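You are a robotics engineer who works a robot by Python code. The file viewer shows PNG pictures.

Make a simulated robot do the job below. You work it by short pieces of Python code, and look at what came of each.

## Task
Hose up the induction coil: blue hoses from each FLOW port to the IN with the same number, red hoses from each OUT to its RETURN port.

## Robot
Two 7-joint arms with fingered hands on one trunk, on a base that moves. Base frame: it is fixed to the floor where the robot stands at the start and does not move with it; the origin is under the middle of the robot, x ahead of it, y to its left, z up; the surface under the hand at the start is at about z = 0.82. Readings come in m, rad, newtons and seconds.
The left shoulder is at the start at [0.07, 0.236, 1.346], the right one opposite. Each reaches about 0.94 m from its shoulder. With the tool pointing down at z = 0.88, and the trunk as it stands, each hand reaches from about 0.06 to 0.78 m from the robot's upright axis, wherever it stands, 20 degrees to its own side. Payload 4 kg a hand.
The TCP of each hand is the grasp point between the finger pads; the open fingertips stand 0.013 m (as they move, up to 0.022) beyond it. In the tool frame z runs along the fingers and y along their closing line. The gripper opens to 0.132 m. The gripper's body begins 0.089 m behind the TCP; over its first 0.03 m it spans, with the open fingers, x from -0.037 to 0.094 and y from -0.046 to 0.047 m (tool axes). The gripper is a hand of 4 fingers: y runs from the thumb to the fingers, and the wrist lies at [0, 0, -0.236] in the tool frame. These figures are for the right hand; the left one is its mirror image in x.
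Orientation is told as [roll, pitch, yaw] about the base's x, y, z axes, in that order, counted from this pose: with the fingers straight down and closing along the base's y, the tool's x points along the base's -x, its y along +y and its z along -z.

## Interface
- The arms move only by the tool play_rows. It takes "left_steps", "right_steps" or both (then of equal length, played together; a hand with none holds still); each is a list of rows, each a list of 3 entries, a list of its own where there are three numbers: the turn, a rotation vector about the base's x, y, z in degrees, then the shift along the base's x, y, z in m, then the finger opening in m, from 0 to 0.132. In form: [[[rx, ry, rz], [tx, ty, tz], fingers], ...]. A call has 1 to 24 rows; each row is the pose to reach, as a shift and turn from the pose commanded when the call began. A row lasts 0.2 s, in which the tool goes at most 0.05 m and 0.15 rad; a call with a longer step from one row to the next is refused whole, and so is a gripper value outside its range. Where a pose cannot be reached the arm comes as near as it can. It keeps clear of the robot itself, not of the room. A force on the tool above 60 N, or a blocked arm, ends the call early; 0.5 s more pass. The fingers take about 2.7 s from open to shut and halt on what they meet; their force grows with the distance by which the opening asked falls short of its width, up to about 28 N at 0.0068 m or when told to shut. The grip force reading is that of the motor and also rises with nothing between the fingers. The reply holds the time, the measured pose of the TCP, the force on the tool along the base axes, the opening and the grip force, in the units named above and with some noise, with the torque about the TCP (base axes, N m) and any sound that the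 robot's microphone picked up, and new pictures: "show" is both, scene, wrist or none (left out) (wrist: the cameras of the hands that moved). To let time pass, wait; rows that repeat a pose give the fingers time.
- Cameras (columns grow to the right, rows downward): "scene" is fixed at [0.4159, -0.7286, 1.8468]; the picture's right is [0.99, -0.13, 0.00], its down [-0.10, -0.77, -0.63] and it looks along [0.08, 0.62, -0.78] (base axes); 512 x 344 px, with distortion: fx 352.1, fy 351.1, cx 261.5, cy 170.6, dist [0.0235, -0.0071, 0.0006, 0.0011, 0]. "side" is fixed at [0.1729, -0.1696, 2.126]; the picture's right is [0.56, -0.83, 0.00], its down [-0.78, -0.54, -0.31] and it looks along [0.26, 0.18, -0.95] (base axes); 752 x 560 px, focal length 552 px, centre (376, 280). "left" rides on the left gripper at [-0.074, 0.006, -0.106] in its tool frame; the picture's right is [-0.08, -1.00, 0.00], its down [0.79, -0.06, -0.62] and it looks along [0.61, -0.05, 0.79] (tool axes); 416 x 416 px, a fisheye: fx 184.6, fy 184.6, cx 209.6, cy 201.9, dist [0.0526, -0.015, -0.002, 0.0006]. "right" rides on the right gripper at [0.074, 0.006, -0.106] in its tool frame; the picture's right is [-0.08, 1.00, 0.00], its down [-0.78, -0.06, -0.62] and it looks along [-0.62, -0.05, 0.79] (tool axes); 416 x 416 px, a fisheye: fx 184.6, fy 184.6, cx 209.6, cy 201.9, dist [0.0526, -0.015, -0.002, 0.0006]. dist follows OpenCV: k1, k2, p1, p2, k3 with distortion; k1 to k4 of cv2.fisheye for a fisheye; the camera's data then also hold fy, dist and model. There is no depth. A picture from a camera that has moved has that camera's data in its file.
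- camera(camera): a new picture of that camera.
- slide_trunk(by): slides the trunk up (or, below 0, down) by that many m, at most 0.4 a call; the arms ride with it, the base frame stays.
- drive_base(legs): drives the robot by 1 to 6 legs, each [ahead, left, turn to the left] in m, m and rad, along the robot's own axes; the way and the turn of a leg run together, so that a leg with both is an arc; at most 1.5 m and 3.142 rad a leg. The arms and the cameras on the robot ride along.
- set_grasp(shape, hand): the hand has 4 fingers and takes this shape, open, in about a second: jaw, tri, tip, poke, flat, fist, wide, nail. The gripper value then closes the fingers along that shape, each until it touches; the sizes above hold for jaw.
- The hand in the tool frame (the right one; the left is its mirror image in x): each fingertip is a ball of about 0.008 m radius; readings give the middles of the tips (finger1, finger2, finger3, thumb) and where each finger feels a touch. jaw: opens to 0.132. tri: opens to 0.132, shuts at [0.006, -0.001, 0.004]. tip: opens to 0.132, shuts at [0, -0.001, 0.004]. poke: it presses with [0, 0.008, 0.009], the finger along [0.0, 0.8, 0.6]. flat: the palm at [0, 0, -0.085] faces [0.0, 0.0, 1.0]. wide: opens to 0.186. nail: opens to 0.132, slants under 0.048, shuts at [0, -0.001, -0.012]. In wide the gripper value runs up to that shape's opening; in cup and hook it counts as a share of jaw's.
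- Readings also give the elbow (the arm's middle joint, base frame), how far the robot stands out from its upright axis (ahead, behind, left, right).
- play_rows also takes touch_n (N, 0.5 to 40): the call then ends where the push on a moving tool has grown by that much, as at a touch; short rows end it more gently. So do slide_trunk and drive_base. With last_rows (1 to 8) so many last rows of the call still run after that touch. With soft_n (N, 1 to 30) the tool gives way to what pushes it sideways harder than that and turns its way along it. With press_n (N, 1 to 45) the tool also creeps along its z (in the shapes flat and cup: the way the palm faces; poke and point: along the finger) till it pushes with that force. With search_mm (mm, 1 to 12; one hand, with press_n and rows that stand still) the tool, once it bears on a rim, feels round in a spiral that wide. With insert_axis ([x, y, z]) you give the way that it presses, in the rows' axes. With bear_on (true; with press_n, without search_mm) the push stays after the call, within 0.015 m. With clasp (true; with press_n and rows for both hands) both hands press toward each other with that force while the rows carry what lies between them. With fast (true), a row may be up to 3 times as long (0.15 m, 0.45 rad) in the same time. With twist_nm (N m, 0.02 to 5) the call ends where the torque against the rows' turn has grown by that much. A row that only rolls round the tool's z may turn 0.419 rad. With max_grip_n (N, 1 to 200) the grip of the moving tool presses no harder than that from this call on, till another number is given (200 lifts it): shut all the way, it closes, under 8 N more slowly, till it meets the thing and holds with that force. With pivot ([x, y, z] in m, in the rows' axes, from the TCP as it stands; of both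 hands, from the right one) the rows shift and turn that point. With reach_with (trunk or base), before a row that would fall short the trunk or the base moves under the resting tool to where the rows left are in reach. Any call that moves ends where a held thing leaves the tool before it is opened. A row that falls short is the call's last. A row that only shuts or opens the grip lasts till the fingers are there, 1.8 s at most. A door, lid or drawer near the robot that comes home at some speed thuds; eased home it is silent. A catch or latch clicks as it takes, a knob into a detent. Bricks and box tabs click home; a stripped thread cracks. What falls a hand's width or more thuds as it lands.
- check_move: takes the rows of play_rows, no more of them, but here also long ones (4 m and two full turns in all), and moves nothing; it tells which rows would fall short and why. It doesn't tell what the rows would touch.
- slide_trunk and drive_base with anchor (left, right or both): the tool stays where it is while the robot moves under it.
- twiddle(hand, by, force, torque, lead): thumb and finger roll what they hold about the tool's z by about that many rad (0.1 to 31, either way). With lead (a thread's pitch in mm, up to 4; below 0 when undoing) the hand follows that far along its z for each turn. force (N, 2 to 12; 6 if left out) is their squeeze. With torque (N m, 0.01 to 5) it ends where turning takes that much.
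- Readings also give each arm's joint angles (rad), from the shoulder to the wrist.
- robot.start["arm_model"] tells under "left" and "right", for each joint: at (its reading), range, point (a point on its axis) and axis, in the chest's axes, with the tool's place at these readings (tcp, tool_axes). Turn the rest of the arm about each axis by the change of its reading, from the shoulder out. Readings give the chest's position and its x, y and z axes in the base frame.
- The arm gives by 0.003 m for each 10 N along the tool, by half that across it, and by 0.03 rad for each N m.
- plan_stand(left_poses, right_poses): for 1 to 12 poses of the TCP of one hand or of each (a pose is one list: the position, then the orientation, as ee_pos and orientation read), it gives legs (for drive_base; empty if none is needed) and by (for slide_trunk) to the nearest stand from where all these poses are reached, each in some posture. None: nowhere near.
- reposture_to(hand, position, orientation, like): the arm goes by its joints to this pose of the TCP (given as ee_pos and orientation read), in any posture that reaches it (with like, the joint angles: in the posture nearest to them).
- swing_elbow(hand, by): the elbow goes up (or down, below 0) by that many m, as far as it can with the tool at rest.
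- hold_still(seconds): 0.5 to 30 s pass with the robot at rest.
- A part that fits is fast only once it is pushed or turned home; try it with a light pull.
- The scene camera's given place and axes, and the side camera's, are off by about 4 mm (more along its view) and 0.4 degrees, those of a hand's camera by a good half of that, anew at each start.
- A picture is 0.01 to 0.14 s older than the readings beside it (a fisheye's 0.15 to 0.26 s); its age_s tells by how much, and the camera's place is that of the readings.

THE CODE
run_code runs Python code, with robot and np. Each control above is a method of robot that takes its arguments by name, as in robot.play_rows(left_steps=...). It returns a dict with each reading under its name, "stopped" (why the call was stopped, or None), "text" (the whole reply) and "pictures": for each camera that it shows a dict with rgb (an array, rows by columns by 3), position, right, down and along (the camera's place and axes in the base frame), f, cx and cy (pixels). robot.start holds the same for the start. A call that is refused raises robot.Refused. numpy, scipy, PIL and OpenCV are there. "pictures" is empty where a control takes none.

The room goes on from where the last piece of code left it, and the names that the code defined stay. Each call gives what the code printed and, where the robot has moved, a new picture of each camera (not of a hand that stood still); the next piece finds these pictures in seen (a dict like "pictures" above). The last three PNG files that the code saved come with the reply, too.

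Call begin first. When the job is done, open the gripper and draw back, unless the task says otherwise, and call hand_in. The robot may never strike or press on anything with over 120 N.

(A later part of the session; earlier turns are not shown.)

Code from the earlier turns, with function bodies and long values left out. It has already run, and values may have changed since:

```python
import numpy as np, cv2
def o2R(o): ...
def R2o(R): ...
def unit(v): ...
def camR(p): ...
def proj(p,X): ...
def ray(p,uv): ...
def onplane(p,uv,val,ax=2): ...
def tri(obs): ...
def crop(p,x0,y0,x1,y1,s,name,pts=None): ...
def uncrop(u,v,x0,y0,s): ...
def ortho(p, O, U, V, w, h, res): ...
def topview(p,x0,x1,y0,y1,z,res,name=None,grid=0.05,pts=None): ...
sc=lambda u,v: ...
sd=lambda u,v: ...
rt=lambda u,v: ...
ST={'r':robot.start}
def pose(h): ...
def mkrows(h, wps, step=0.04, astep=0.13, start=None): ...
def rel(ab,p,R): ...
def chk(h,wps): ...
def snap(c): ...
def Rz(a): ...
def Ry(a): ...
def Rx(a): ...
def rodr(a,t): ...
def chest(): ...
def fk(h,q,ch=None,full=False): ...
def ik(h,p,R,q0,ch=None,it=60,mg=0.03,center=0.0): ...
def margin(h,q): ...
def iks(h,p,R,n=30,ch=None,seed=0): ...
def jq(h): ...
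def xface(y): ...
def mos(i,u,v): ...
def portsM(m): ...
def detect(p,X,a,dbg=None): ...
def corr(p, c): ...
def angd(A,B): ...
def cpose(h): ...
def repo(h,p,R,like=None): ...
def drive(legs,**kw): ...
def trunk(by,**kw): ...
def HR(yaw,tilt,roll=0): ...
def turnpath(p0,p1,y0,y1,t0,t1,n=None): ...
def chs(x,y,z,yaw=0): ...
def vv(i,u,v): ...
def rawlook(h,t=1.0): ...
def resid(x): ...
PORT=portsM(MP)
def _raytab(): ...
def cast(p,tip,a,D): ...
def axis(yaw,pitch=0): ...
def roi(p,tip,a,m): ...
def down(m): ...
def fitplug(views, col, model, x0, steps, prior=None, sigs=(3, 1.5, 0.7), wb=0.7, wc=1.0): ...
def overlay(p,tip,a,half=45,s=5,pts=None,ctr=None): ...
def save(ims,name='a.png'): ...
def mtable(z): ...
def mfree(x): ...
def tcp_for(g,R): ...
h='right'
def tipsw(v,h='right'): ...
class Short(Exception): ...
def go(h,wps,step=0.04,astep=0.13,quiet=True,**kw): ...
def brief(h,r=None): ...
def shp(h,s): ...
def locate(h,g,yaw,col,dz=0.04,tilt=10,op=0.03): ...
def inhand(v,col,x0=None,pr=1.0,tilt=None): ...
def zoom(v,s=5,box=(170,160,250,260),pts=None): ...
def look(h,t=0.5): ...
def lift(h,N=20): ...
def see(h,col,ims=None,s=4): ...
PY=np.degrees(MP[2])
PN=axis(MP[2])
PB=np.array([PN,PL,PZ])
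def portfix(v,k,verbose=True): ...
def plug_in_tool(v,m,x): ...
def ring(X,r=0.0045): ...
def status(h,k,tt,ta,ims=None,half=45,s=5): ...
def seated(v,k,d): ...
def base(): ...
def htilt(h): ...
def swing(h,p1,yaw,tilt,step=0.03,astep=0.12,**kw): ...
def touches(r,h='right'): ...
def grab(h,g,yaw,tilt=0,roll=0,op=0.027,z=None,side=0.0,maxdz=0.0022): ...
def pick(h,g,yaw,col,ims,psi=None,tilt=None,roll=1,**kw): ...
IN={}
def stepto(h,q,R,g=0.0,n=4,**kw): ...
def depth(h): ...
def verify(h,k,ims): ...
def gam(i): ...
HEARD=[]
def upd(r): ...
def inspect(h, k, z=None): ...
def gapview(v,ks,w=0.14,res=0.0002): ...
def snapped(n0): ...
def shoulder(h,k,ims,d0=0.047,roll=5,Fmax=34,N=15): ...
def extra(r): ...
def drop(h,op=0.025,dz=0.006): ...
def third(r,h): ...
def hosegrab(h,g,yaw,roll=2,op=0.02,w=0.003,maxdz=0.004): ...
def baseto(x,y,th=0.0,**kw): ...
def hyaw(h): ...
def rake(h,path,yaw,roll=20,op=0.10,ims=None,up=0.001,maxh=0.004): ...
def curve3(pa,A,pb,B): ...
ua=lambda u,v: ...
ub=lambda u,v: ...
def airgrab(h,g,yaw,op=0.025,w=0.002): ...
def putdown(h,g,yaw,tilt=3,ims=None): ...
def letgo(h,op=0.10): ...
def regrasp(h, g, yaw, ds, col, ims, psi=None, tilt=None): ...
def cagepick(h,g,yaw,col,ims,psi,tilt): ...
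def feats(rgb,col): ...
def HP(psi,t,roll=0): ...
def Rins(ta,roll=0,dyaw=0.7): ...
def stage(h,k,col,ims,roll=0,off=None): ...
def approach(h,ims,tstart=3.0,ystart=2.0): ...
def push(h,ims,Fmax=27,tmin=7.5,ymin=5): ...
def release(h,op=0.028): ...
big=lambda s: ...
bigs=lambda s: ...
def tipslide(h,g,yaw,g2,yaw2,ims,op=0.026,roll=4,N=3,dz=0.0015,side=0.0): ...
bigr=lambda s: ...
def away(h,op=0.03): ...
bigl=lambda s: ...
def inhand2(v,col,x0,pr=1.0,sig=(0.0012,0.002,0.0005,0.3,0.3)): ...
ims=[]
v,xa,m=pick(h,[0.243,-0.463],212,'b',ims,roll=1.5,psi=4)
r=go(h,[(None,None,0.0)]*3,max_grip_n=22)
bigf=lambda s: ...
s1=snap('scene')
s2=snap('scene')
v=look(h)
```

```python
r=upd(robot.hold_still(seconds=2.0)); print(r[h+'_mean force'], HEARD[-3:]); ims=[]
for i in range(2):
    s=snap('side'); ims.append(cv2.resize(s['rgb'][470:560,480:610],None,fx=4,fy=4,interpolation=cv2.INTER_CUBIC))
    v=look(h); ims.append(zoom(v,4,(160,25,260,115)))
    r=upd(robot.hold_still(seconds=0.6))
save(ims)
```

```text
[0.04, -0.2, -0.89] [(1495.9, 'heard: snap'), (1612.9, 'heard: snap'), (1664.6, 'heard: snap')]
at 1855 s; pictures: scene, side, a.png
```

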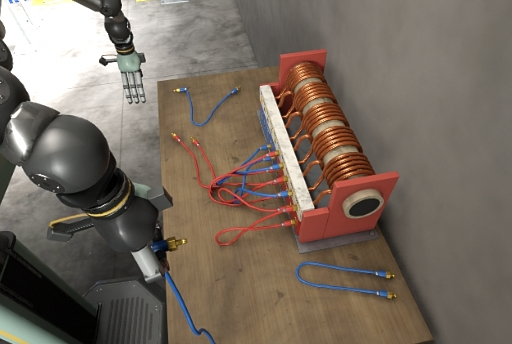

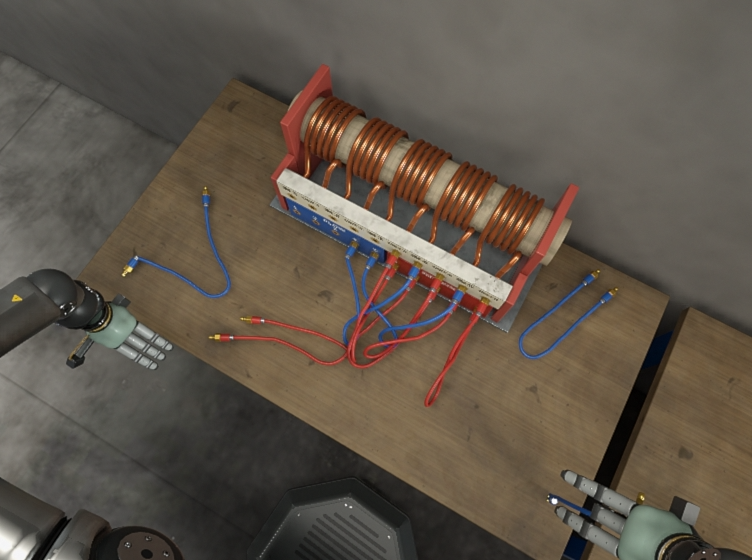

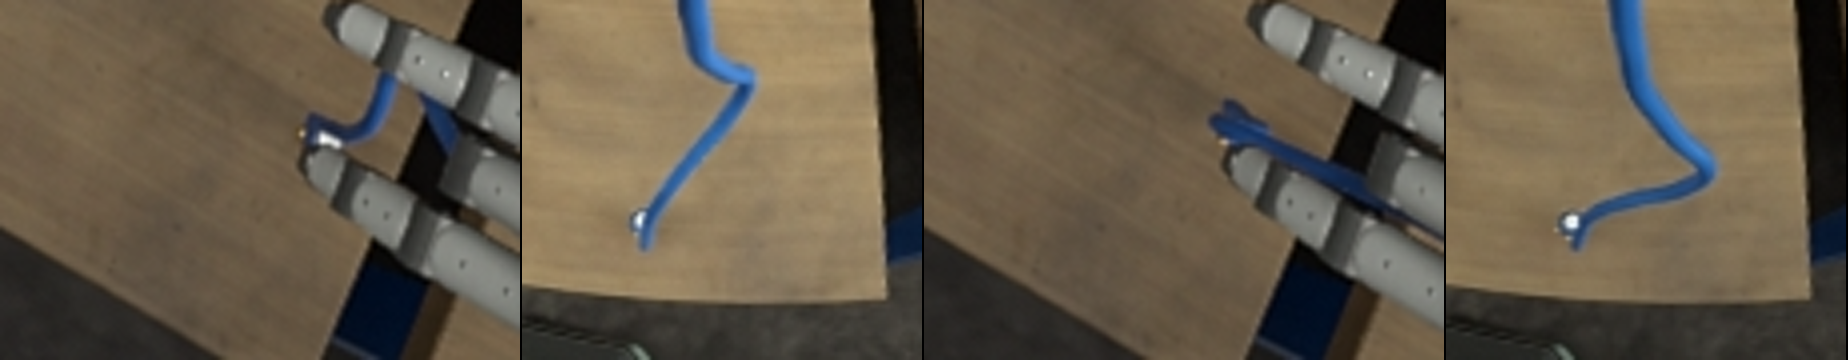

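```python
p,R=cpose(h); go(h,[(p+[0,0,-0.05],R,None)],step=0.008); upd(robot.hold_still(seconds=2.0)); go(h,[(p+[0,0,-0.012],R,None)],step=0.004); upd(robot.hold_still(seconds=1.0))
baseto(-0.205,0.17,0,touch_n=15); print(pose(h)[0],hyaw(h)); s1=snap('scene'); upd(robot.hold_still(seconds=1.0)); v=look(h); s2=snap('side')
save([bigl(s1),zoom(v,4,(150,15,280,115))])
```

```text
base [-0.1965, 0.1652, -0.003] None
[ 0.2662 -0.0638  1.344 ] 10.557255150259296
at 1876 s; pictures: scene, right, left, side, a.png
```

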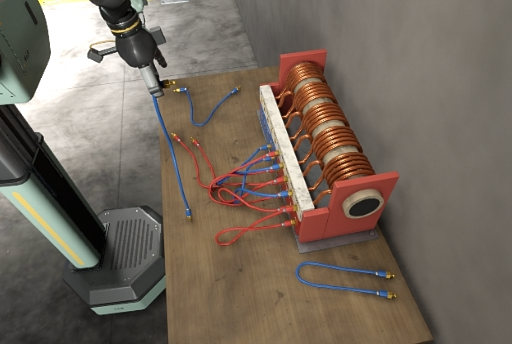

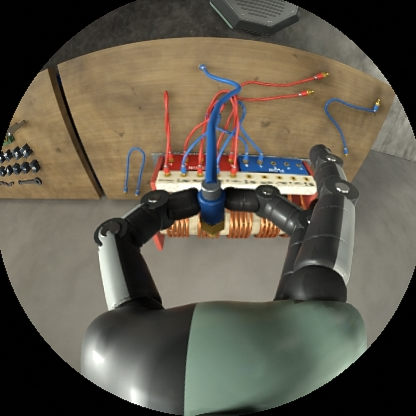

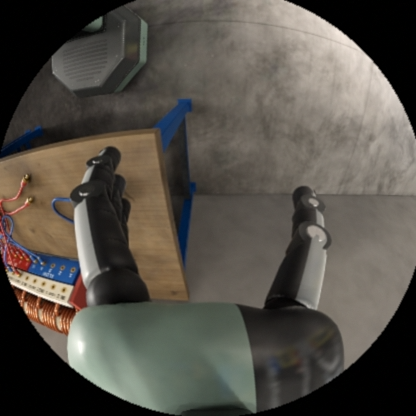

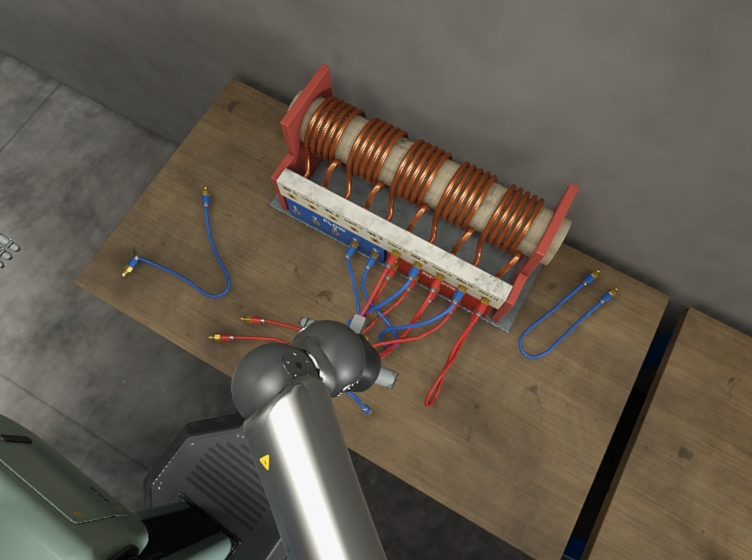

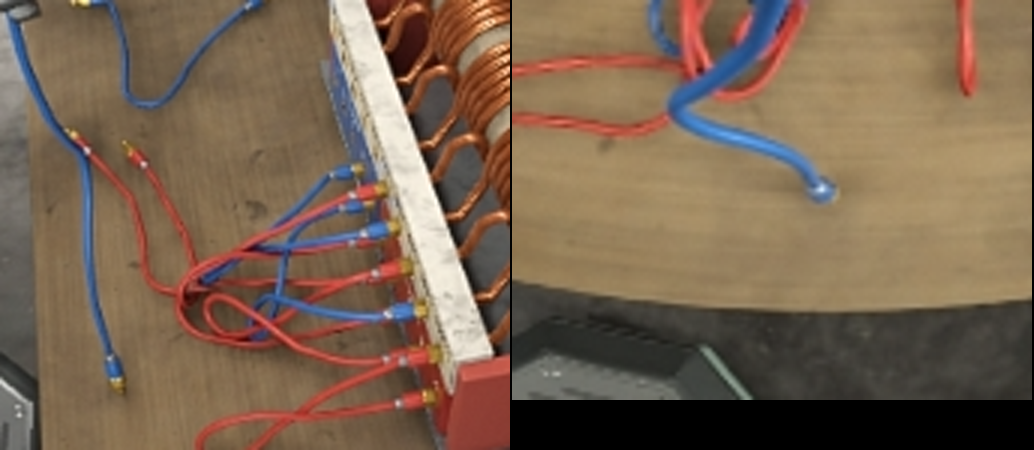

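```python
p,R=cpose(h); go(h,[(p+[0,0,0.015],R,None)],step=0.005); baseto(-0.235,0.17,0,touch_n=15); upd(robot.hold_still(seconds=1.0)); p,R=cpose(h); print(p); R=HR(10,10)
go(h,[([p[0]+0.005,p[1],1.33],R,None),([0.29,-0.055,1.30],R,None),([0.35,-0.03,1.25],R,None),([0.39,0.0,1.18],R,None)],step=0.012); s1=snap('scene')
go(h,[([0.33,0.0,1.10],R,None)],step=0.012) if False else None
baseto(-0.17,0.24,0); print(pose(h)[0]); go(h,[([0.39,0.07,1.09],R,None)],step=0.012); baseto(-0.11,0.27,0); s2=snap('scene')
ims=[]; xa=stage(h,14,'b',ims); approach(h,ims); save([bigl(s) for s in (s1,s2)]+ims)
```

```text
base [-0.2424, 0.1687, -0.007] None
[ 0.2293 -0.0601  1.3589]
base [-0.1674, 0.2394, 0.007] None
[0.4648 0.0788 1.179 ]
base [-0.1096, 0.2682, -0.002] None
  in hand [-1.7 -1.8  0.5] [-2.2 -3.4] 388
  hand yaw,tilt [ 2.9 13.4] -> [ 2.9 13.4]
  ports [2, 13] shift(n,l,z) mm [-1.2 -0.6  0.2] res 0.14
  tip-port (n,l,z) mm [-18.3   0.5   0.9] axis [1.    0.009 0.003] F [ 0.4  0.2 -0.2] ee-cam [ 0.5 -0.7  0.1] cmd-cam [ 4.4 -0.1 -1. ]
  ports [2, 11] shift(n,l,z) mm [-0.8 -1.4  0.5] res 0.09
  tip-port (n,l,z) mm [-4.4 -1.5 -0.4] axis [1.    0.009 0.004] F [-0.1  0.1 -0.5] ee-cam [ 1.3  1.1 -0.2] cmd-cam [ 3.4  2.2 -1.4]
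at 1899 s; pictures: scene, right, left, side, a.png
```

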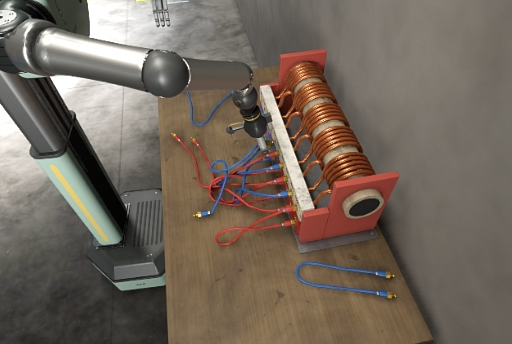

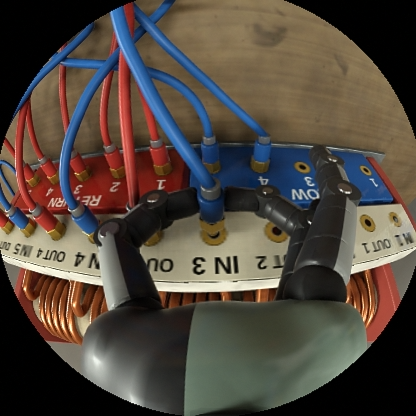

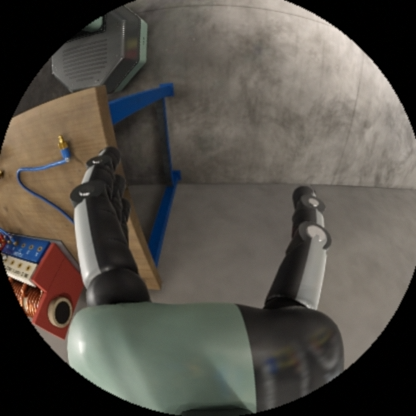

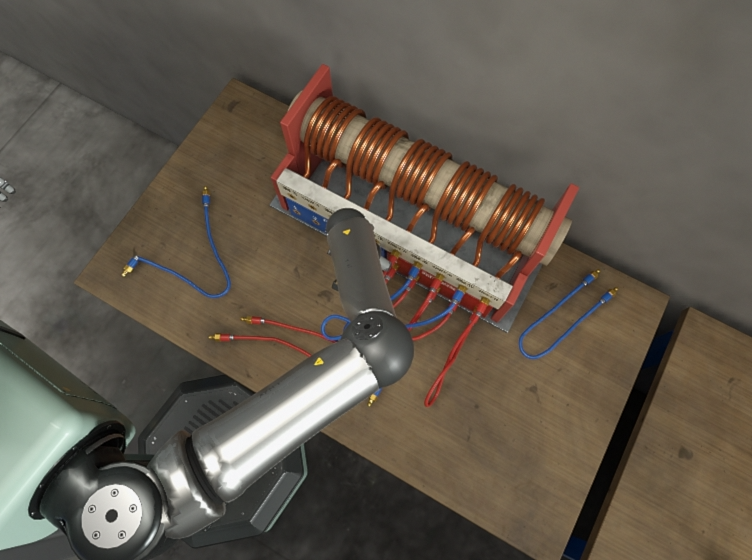

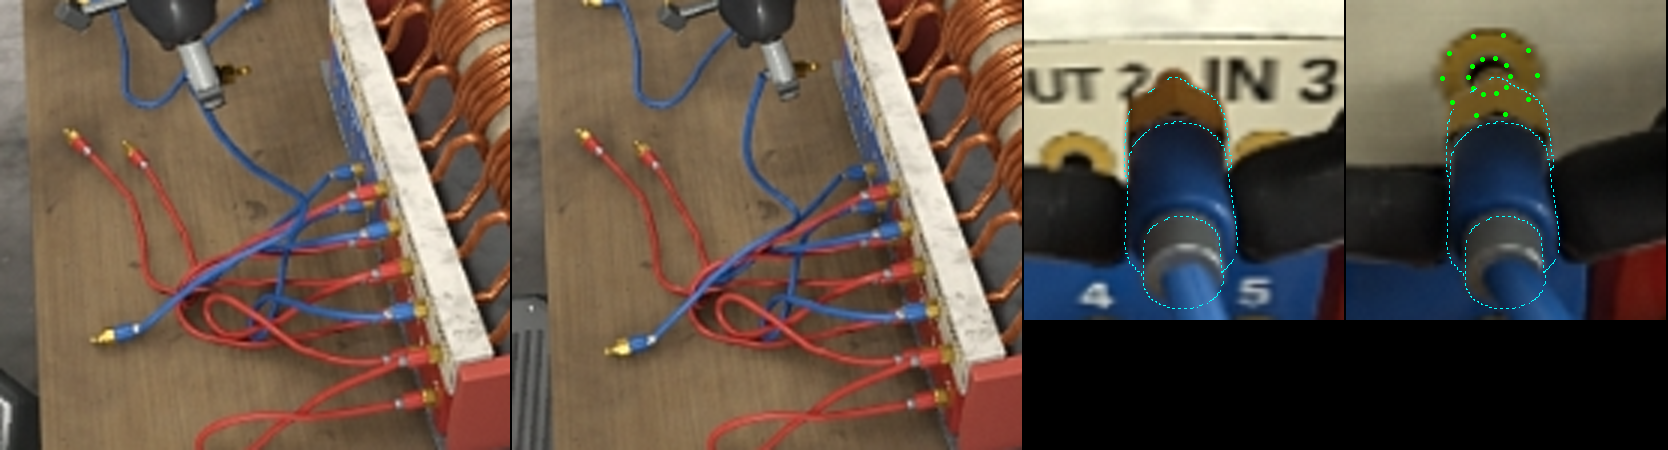

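```python
IN['P0']=IN['P0']+[0,0,-0.001]; ims=[]; ok=push(h,ims); print('ok',ok)
if ok:
    release(h); away(h); p,_=cpose(h); swing(h,[0.36,0.05,1.08],90,0); baseto(-0.13,0.13,0); swing(h,[0.27,-0.07,1.0],185,0); v=look(h); topview(v,0.14,0.46,-0.28,0.15,0.827,0.0005,'t1.png')
save(ims+[bigl(snap('scene'))])
```

```text
## heard: snap
   -2:-0/0/-0 1:0/-0/-0 3:-2/1/-0 5:-3/0/1 7:-5/-0/0 9:-6/-0/0 11:-6/-1/0 14:-8/-1/0 16:-11/-2/1 18:-13/-1/0 20:-15/-0/1 21:-18/-1/1 23:-15/-1/1 T [-0.02, -0.19, -0.14] gf 27.5 
  depth [16.5  1.  -2. ] snap True
ok True
  released [-4.9 -0.2 -0.2] [-1.1  4.2  0.6] 0.0291 ['right_touch: [-, -, -, [0.0015, -0.0557, -0.0151]]']
base [-0.1304, 0.1342, 0.003] None
at 1931 s; pictures: scene, right, left, side, t1.png, a.png
```

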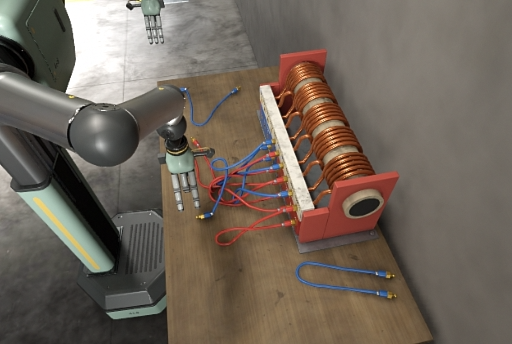

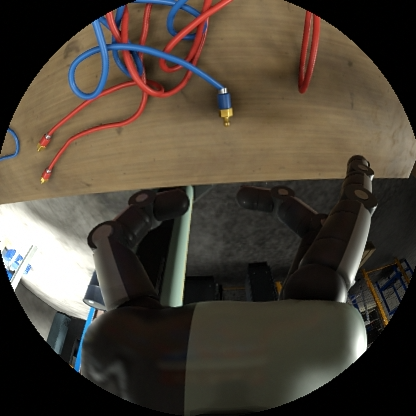

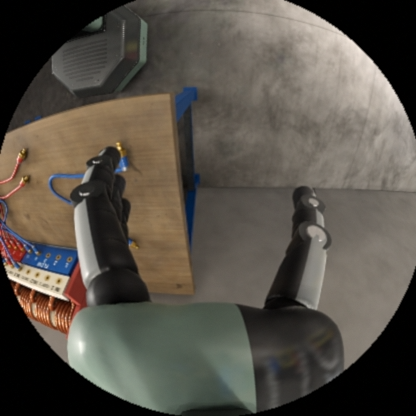

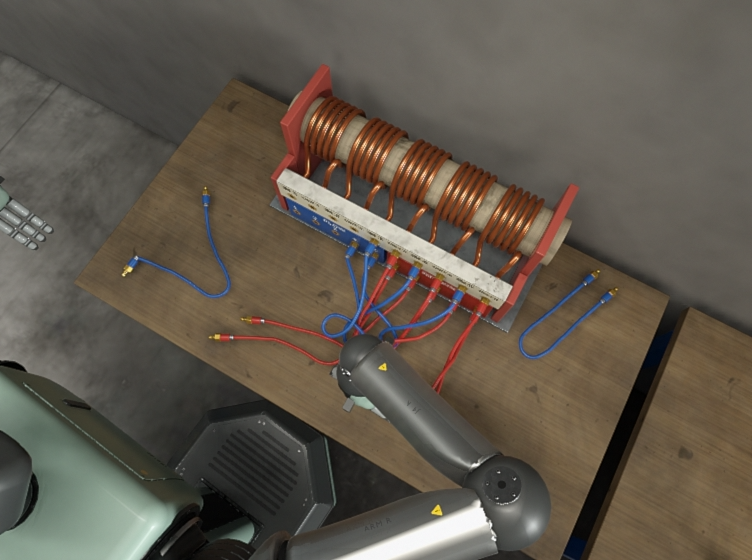

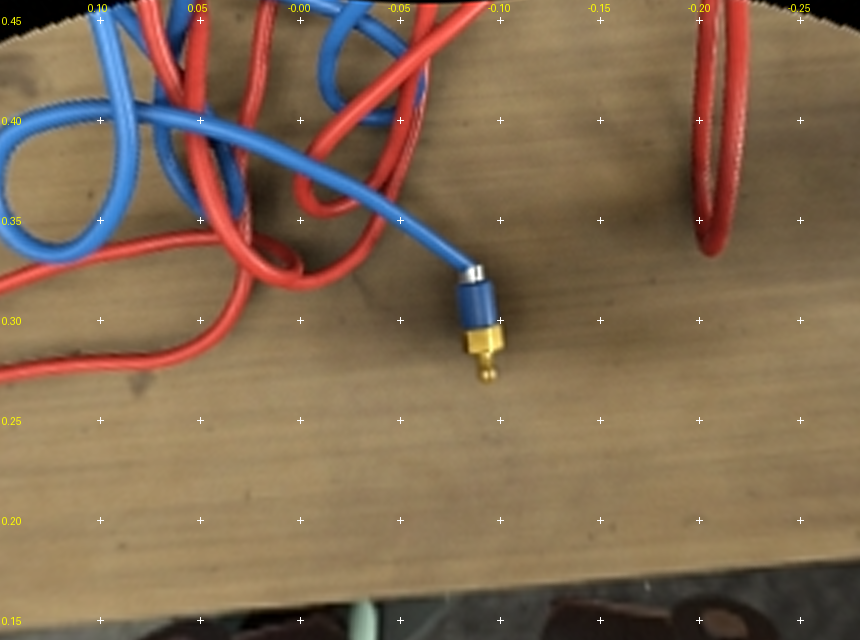

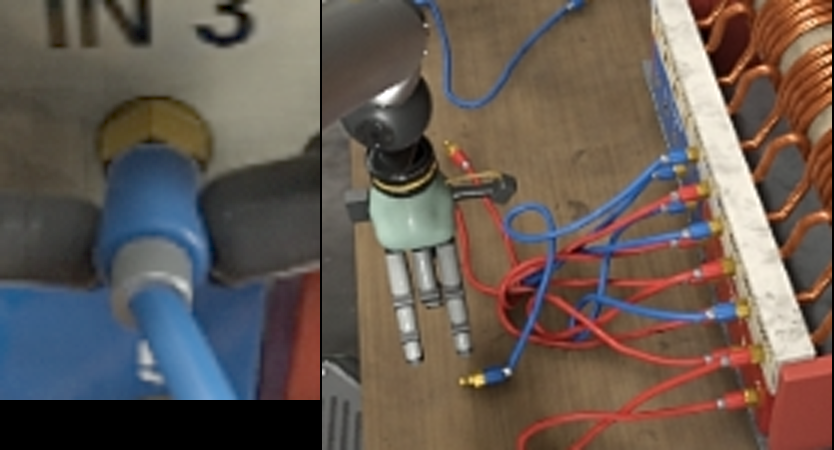

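```python
ims=[]; v,xa,m=pick(h,[0.314,-0.088],188,'b',ims,roll=1.5,psi=4); print(plug_in_tool(v,m,xa)); XA0=xa.copy()
swing(h,[0.26,-0.09,0.92],185,10,step=0.015); r=go(h,[(None,None,0.0)]*3,max_grip_n=22); print(r[h+'_grip_force'])
swing(h,[0.19,-0.08,0.97],180,10,step=0.015); s1=snap('scene'); r=swing(h,[0.16,-0.09,0.97],180,10,step=0.008); r=go(h,[(None,None,None)]*3); print(r[h+'_mean force']); s2=snap('scene')
save(ims+[bigl(s1),bigl(s2)])
```

```text
located [ 0.3124 -0.0874] 187.8 cost 141
   >> stopped in row 10 (right hand): touch
  down at dz 0.8 ['right_touch: [-, -, -, [0.0065, -0.0166, -0.0032]]']
  shut w 0.0162 ['right_touch: [-, [0.0, 0.0086, -0.01], -, [-0.0008, -0.0111, -0.011]]']
  held w 0.0124 gf 20.1
  in hand [-6.  -0.5 -0.8] [-2.6 -2. ] 238
(array([-0.036 , -0.0034, -0.0029]), array([-0.9772, -0.0446,  0.2074]))
21.9
[0.0, -0.03, -0.84]
at 1952 s; pictures: scene, right, side, a.png
```

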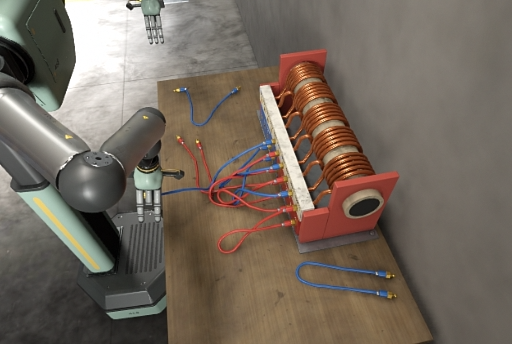

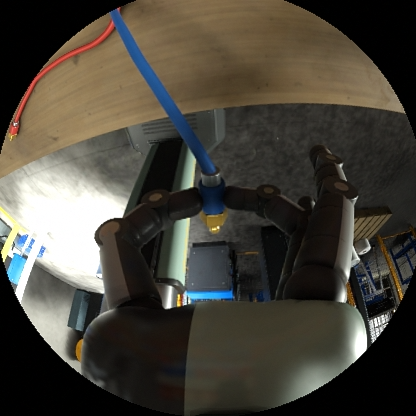

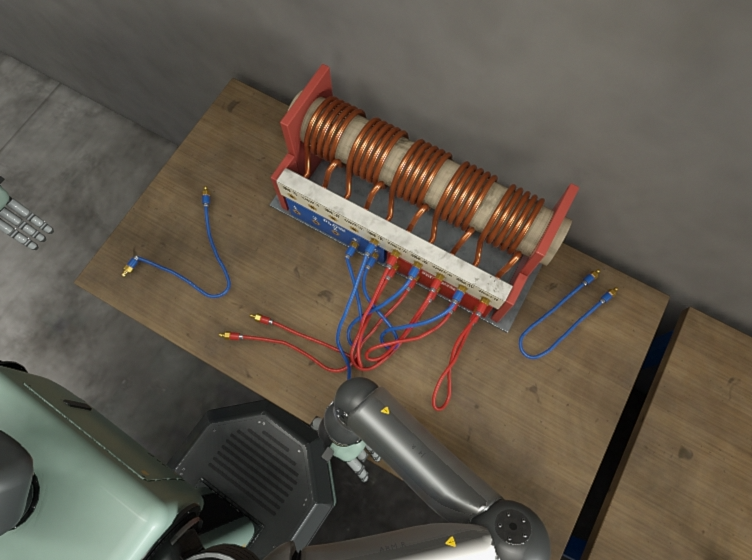

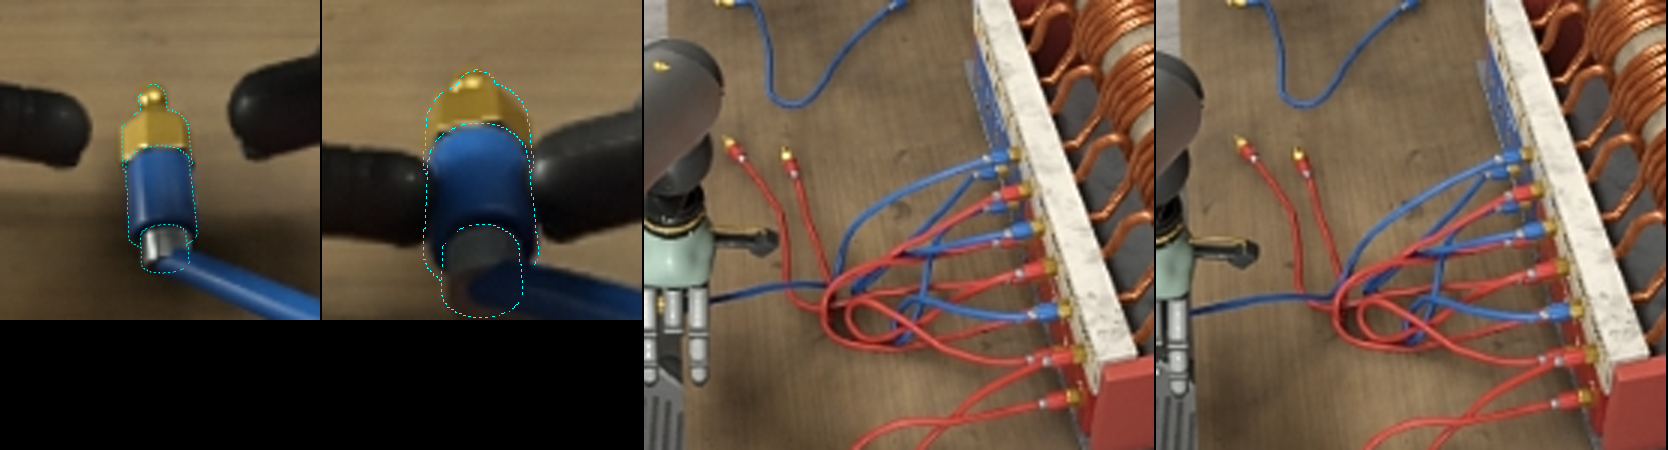

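```python
ims=[]; v,xa,m=regrasp(h,[0.215,-0.07],185,0.006,'b',ims); print(plug_in_tool(v,m,xa)); XA0=xa.copy(); save(ims)
```

```text
>> stopped in row 5 (right hand): touch
  caged [ 0.2147 -0.0723] 221.0 192
   >> stopped in row 4 (right hand): touch
  down at dz -0.5 ['right_touch: [-, [0.0056, 0.018, -0.0026], -, [0.0058, -0.0181, -0.0041]]']
  shut w 0.0172
  held w 0.0133 gf 9.5
  in hand [ 3.5 -1.5 -0.2] [-2.1 -3.3] 207
(array([-0.0453, -0.0041, -0.0008]), array([-0.9726, -0.0366,  0.2294]))
at 1969 s; pictures: scene, right, side, a.png
```

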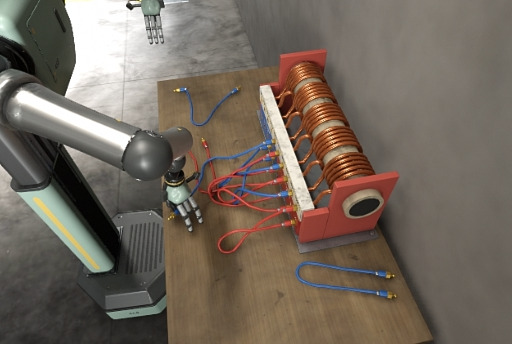

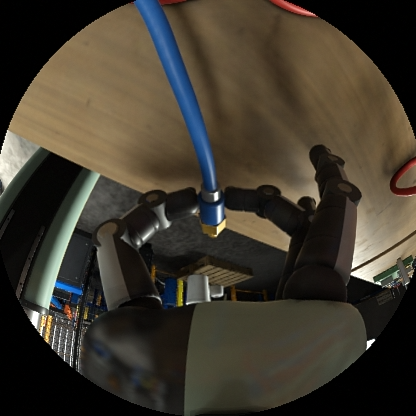

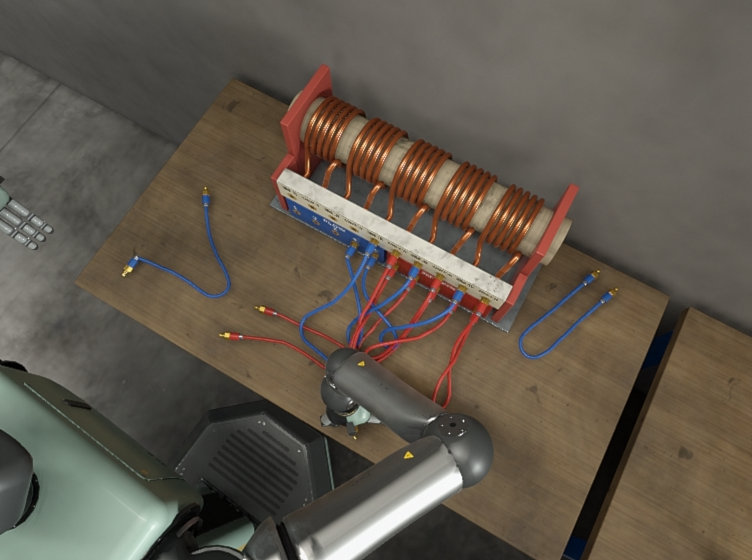

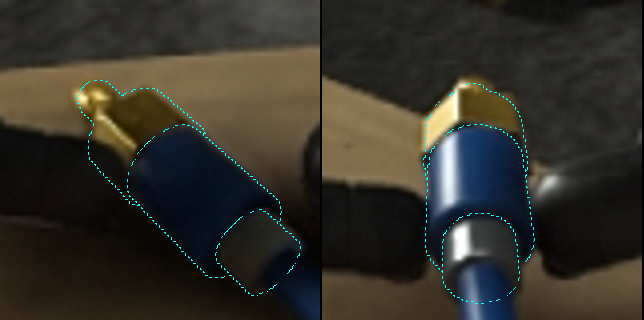

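```python
swing(h,[0.215,-0.07,0.96],190,10,step=0.015); r=go(h,[(None,None,0.0)]*3,max_grip_n=22); print(r[h+'_grip_force'],r[h+'_grip_width'])
swing(h,[0.19,-0.03,0.98],175,10,step=0.015); baseto(-0.14,0.38,0); print(pose(h)[0])
swing(h,[0.26,0.26,0.99],110,10,step=0.02); s1=snap('scene'); swing(h,[0.38,0.24,1.0],10,10,step=0.02); baseto(-0.11,0.38,0); s2=snap('scene')
def stage_low(h,k,col,ims,x0):
    R=HR(PY+3,8,0); q=PORT[k+10]+PB.T@np.array([-0.03,0.028,0.052])-R@np.array([-0.0435,-0.003,-0.007]); swing(h,q-PN*0.03,PY+3,8,step=0.02); go(h,[(q,R,None)],step=0.02,max_grip_n=22); go(h,[(None,None,None)]*2)
    v=look(h); xa,c,m=inhand2(v,col,x0); ims.append(overlay(v,*m(xa),half=40,s=6)); tt,ta=plug_in_tool(v,m,xa); print(tt,ta); IN.update(tt=tt,ta=ta,k=k,col=col,roll=0); return v,xa,m
def down_low(h,k):
    R=HR(PY+3,10,0); p,_=cpose(h); go(h,[(p-PN*0.03,R,None),(PORT[k]-PN*0.06-R@IN['tt']+[0,0,0.02],R,None)],step=0.02)
ims=[]; v,xa,m=stage_low(h,2,'b',ims,XA0); save([bigl(s1),bigl(s2)]+ims)
```

```text
>> right hand out of reach, approached as far as the arm can: row 7 (row 7: joint 3, 7 at its end (1 is at the shoulder); short by 0.002 m and 0.087 rad)
right t 1971.1 pos [0.2165, -0.0727, 0.8554] o [-0.007, -0.181, -1.706] F [0.3, -0.5, -0.4] w 0.013 gf 8.9 q [ 1.59  0.3  -2.56  1.98 -0.81 -0.3  -3.  ]
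Traceback (most recent call last):
  File "code158", line 1, in <module>
    swing(h,[0.215,-0.07,0.96],190,10,step=0.015); r=go(h,[(None,None,0.0)]*3,max_grip_n=22); print(r[h+'_grip_force'],r[h+'_grip_width'])
    ~~~~~^^^^^^^^^^^^^^^^^^^^^^^^^^^^^^^^^^^^^^^^
  File "code43", line 10, in swing
    p,R=cpose(h); return go(h,turnpath(p,p1,hyaw(h),yaw,htilt(h),tilt),step=step,astep=astep,**kw)
                         ~~^^^^^^^^^^^^^^^^^^^^^^^^^^^^^^^^^^^^^^^^^^^^^^^^^^^^^^^^^^^^^^^^^^^^^^^
  File "code26", line 11, in go
    CMD[h]=None; brief(h,r); raise Short('fell short')
                             ^^^^^^^^^^^^^^^^^^^^^^^^^
Short: fell short
at 1971 s; pictures: scene, right, side
```

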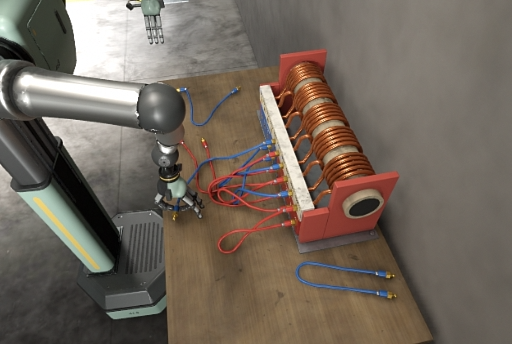

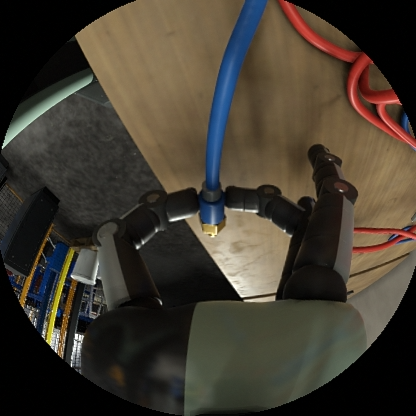

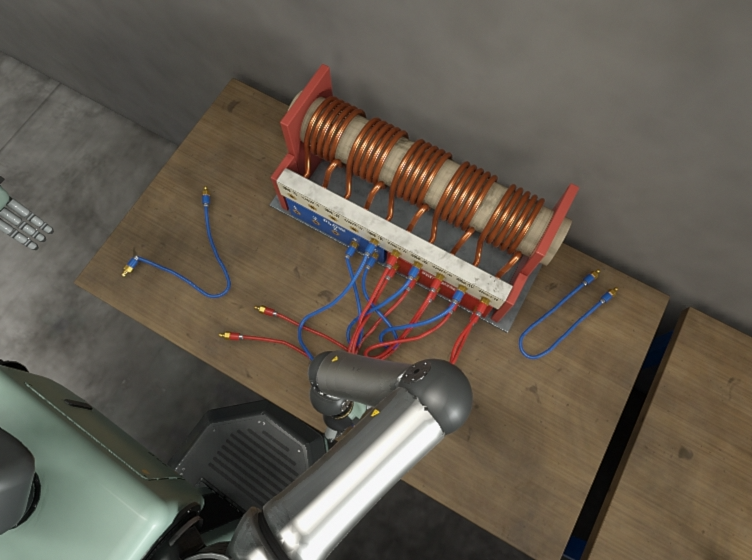

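```python
go(h,[([0.2165,-0.0727,0.87],HR(245,10),None),([0.215,-0.07,0.92],HR(215,10),None),([0.215,-0.07,0.96],HR(190,10),None)],step=0.015,astep=0.1); print(hyaw(h),ST['r'][h+'_joint angles'])
r=go(h,[(None,None,0.0)]*3,max_grip_n=22); print(r[h+'_grip_force'],r[h+'_grip_width'])
swing(h,[0.19,-0.03,0.98],175,10,step=0.015); baseto(-0.14,0.38,0); print(pose(h)[0])
swing(h,[0.26,0.26,0.99],110,10,step=0.02); s1=snap('scene'); swing(h,[0.38,0.24,1.0],10,10,step=0.02); baseto(-0.11,0.38,0); s2=snap('scene')
def stage_low(h,k,col,ims,x0):
    R=HR(PY+3,8,0); q=PORT[k+10]+PB.T@np.array([-0.03,0.028,0.052])-R@np.array([-0.0435,-0.003,-0.007]); swing(h,q-PN*0.03,PY+3,8,step=0.02); go(h,[(q,R,None)],step=0.02,max_grip_n=22); go(h,[(None,None,None)]*2)
    v=look(h); xa,c,m=inhand2(v,col,x0); ims.append(overlay(v,*m(xa),half=40,s=6)); tt,ta=plug_in_tool(v,m,xa); print(tt,ta); IN.update(tt=tt,ta=ta,k=k,col=col,roll=0); return v,xa,m
def down_low(h,k):
    R=HR(PY+3,10,0); p,_=cpose(h); go(h,[(p-PN*0.03,R,None),(PORT[k]-PN*0.06-R@IN['tt']+[0,0,0.02],R,None)],step=0.02)
ims=[]; v,xa,m=stage_low(h,2,'b',ims,XA0); save([bigl(s1),bigl(s2)]+ims)
```

```text
190.0 [1.567, 0.719, -2.084, 2.133, -1.192, -0.106, -1.955]
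10.4 0.0134
base [-0.1359, 0.3804, -0.0] None
[0.1807 0.2146 0.9798]
base [-0.1112, 0.3785, -0.007] None
   fit [ 1.4 -1.6 -0.4] [-1.4  1.1] 376
   fit [ 1.3 -1.6 -0.3] [-1.4  1.1] 377
   fit [ 1.4 -1.5 -0.4] [-1.5  1.1] 376
[-0.0438 -0.0036 -0.0043] [-0.9877 -0.0244  0.1543]
at 1991 s; pictures: scene, right, left, side, a.png
```

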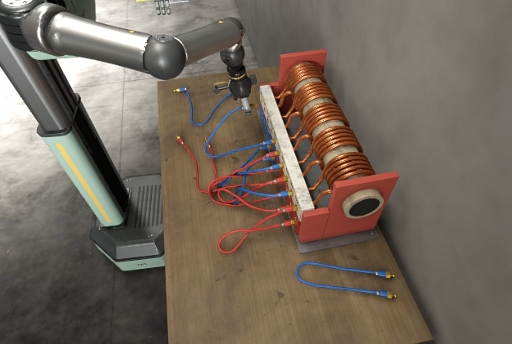

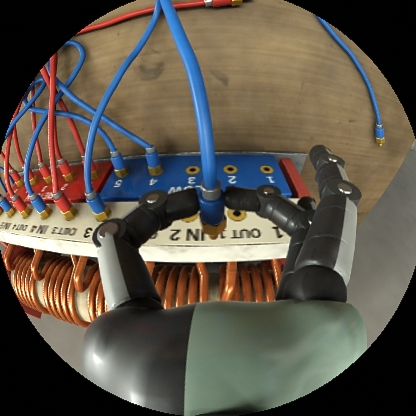

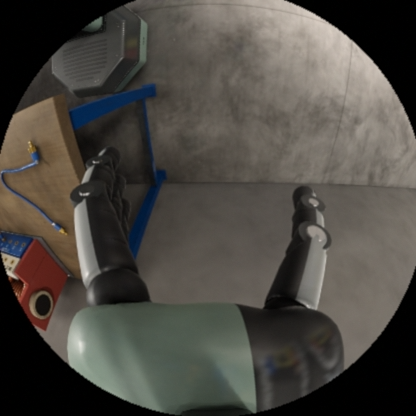

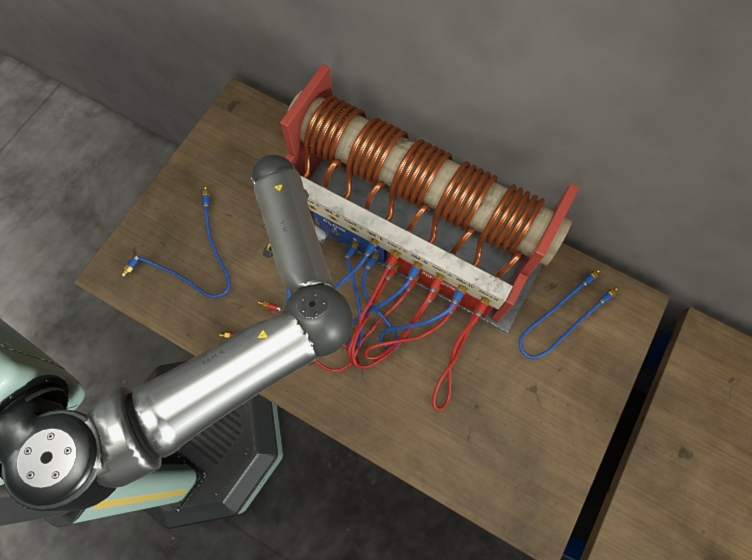

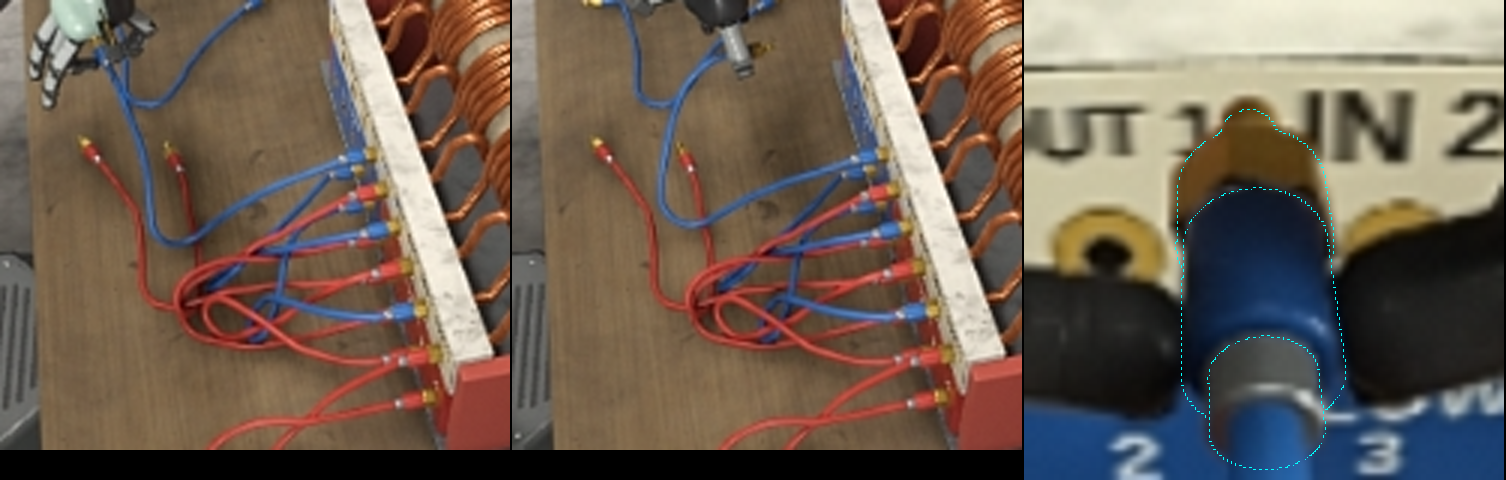

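```python
xb=xa.copy(); xb[0]+=0.0018; xb[4]+=np.radians(0.8); ims=[overlay(v,*m(xb),half=40,s=5)]
tt,ta=plug_in_tool(v,m,xb); IN.update(tt=tt,ta=ta); down_low(h,2); approach(h,ims); save(ims)
```

```text
hand yaw,tilt [2.1 8.1] -> [2.1 8.1]
  ports [1, 2] shift(n,l,z) mm [-0.4  0.   0.2] res 0.04
  tip-port (n,l,z) mm [-16.8   0.6   2.8] axis [1.    0.011 0.006] F [-0.1 -0.2 -0.2] ee-cam [ 0.1 -2.1  1.1] cmd-cam [ 2.1 -0.7 -2.7]
  ports [1] shift(n,l,z) mm [0.7 0.1 1.5] res 0.03
  tip-port (n,l,z) mm [-5.2 -0.5 -2. ] axis [1.   0.01 0.01] F [ 0.1 -0.1 -0.8] ee-cam [-0.5 -0.8 -0.9] cmd-cam [ 1.2 -0.3 -2.3]
at 1998 s; pictures: scene, right, side, a.png
```

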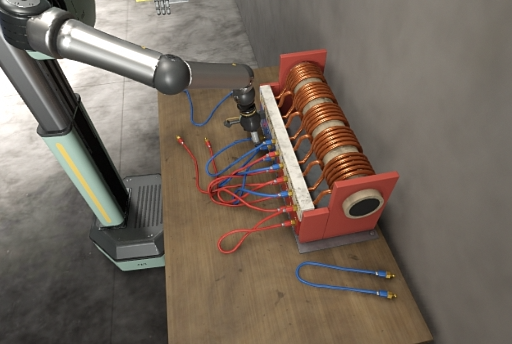

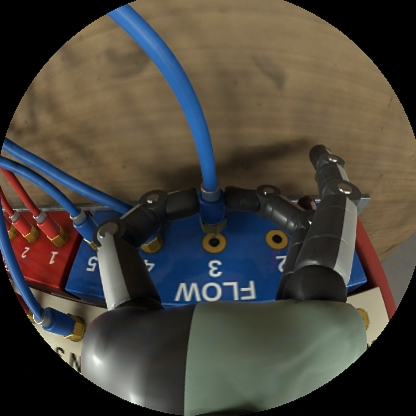

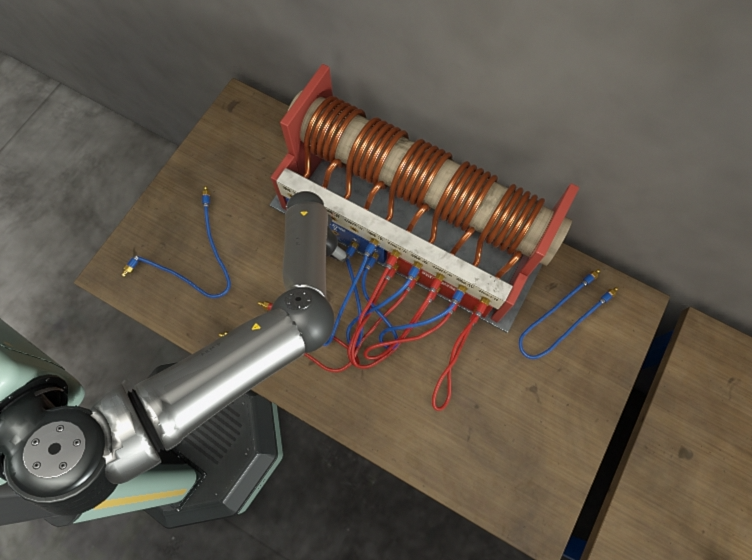

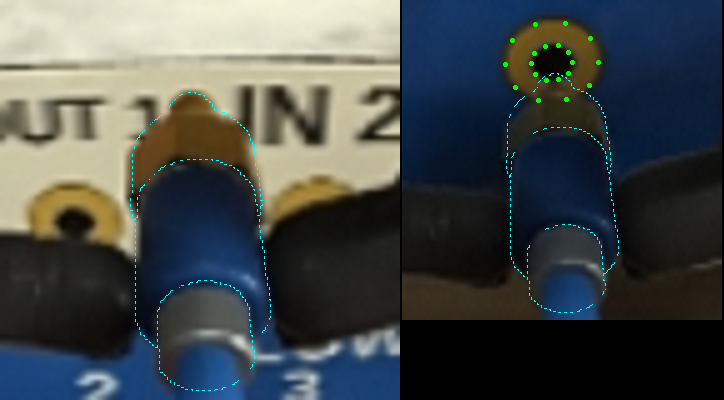

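```python
IN['P0']=IN['P0']+[0,0,0.0013]; ims=[]; ok=push(h,ims); print('ok',ok)
if ok:
    release(h); away(h); swing(h,[0.33,0.24,1.03],60,0); baseto(-0.14,0.40,0); swing(h,[0.29,0.22,0.99],115,0); v=look(h); topview(v,0.12,0.50,-0.05,0.45,0.827,0.0005,'t1.png')
save(ims+[bigl(snap('scene'))])
```

```text
## heard: snap
   -2:-0/-0/-0 1:0/0/-1 3:0/-0/-0 5:0/0/-0 7:-2/-1/-0 9:-4/-2/0 11:-7/-1/-0 14:-6/-2/-1 16:-10/-1/0 18:-11/-2/-1 20:-13/-2/-0 21:-15/-2/0 23:-18/-1/-1 25:-20/-1/0 27:-17/-0/-1 T [0.01, -0.23, -0.09] gf 27.9 
  depth [18.4  0.4 -1.3] snap True
ok True
  released [-5.3  0.4 -0.8] [-0.8  3.1  1.5] 0.0297 ['right_touch: [-, -, -, [0.0009, -0.0517, -0.0116]]']
base [-0.1431, 0.3994, 0.004] None
at 2028 s; pictures: scene, right, left, side, t1.png, a.png
```

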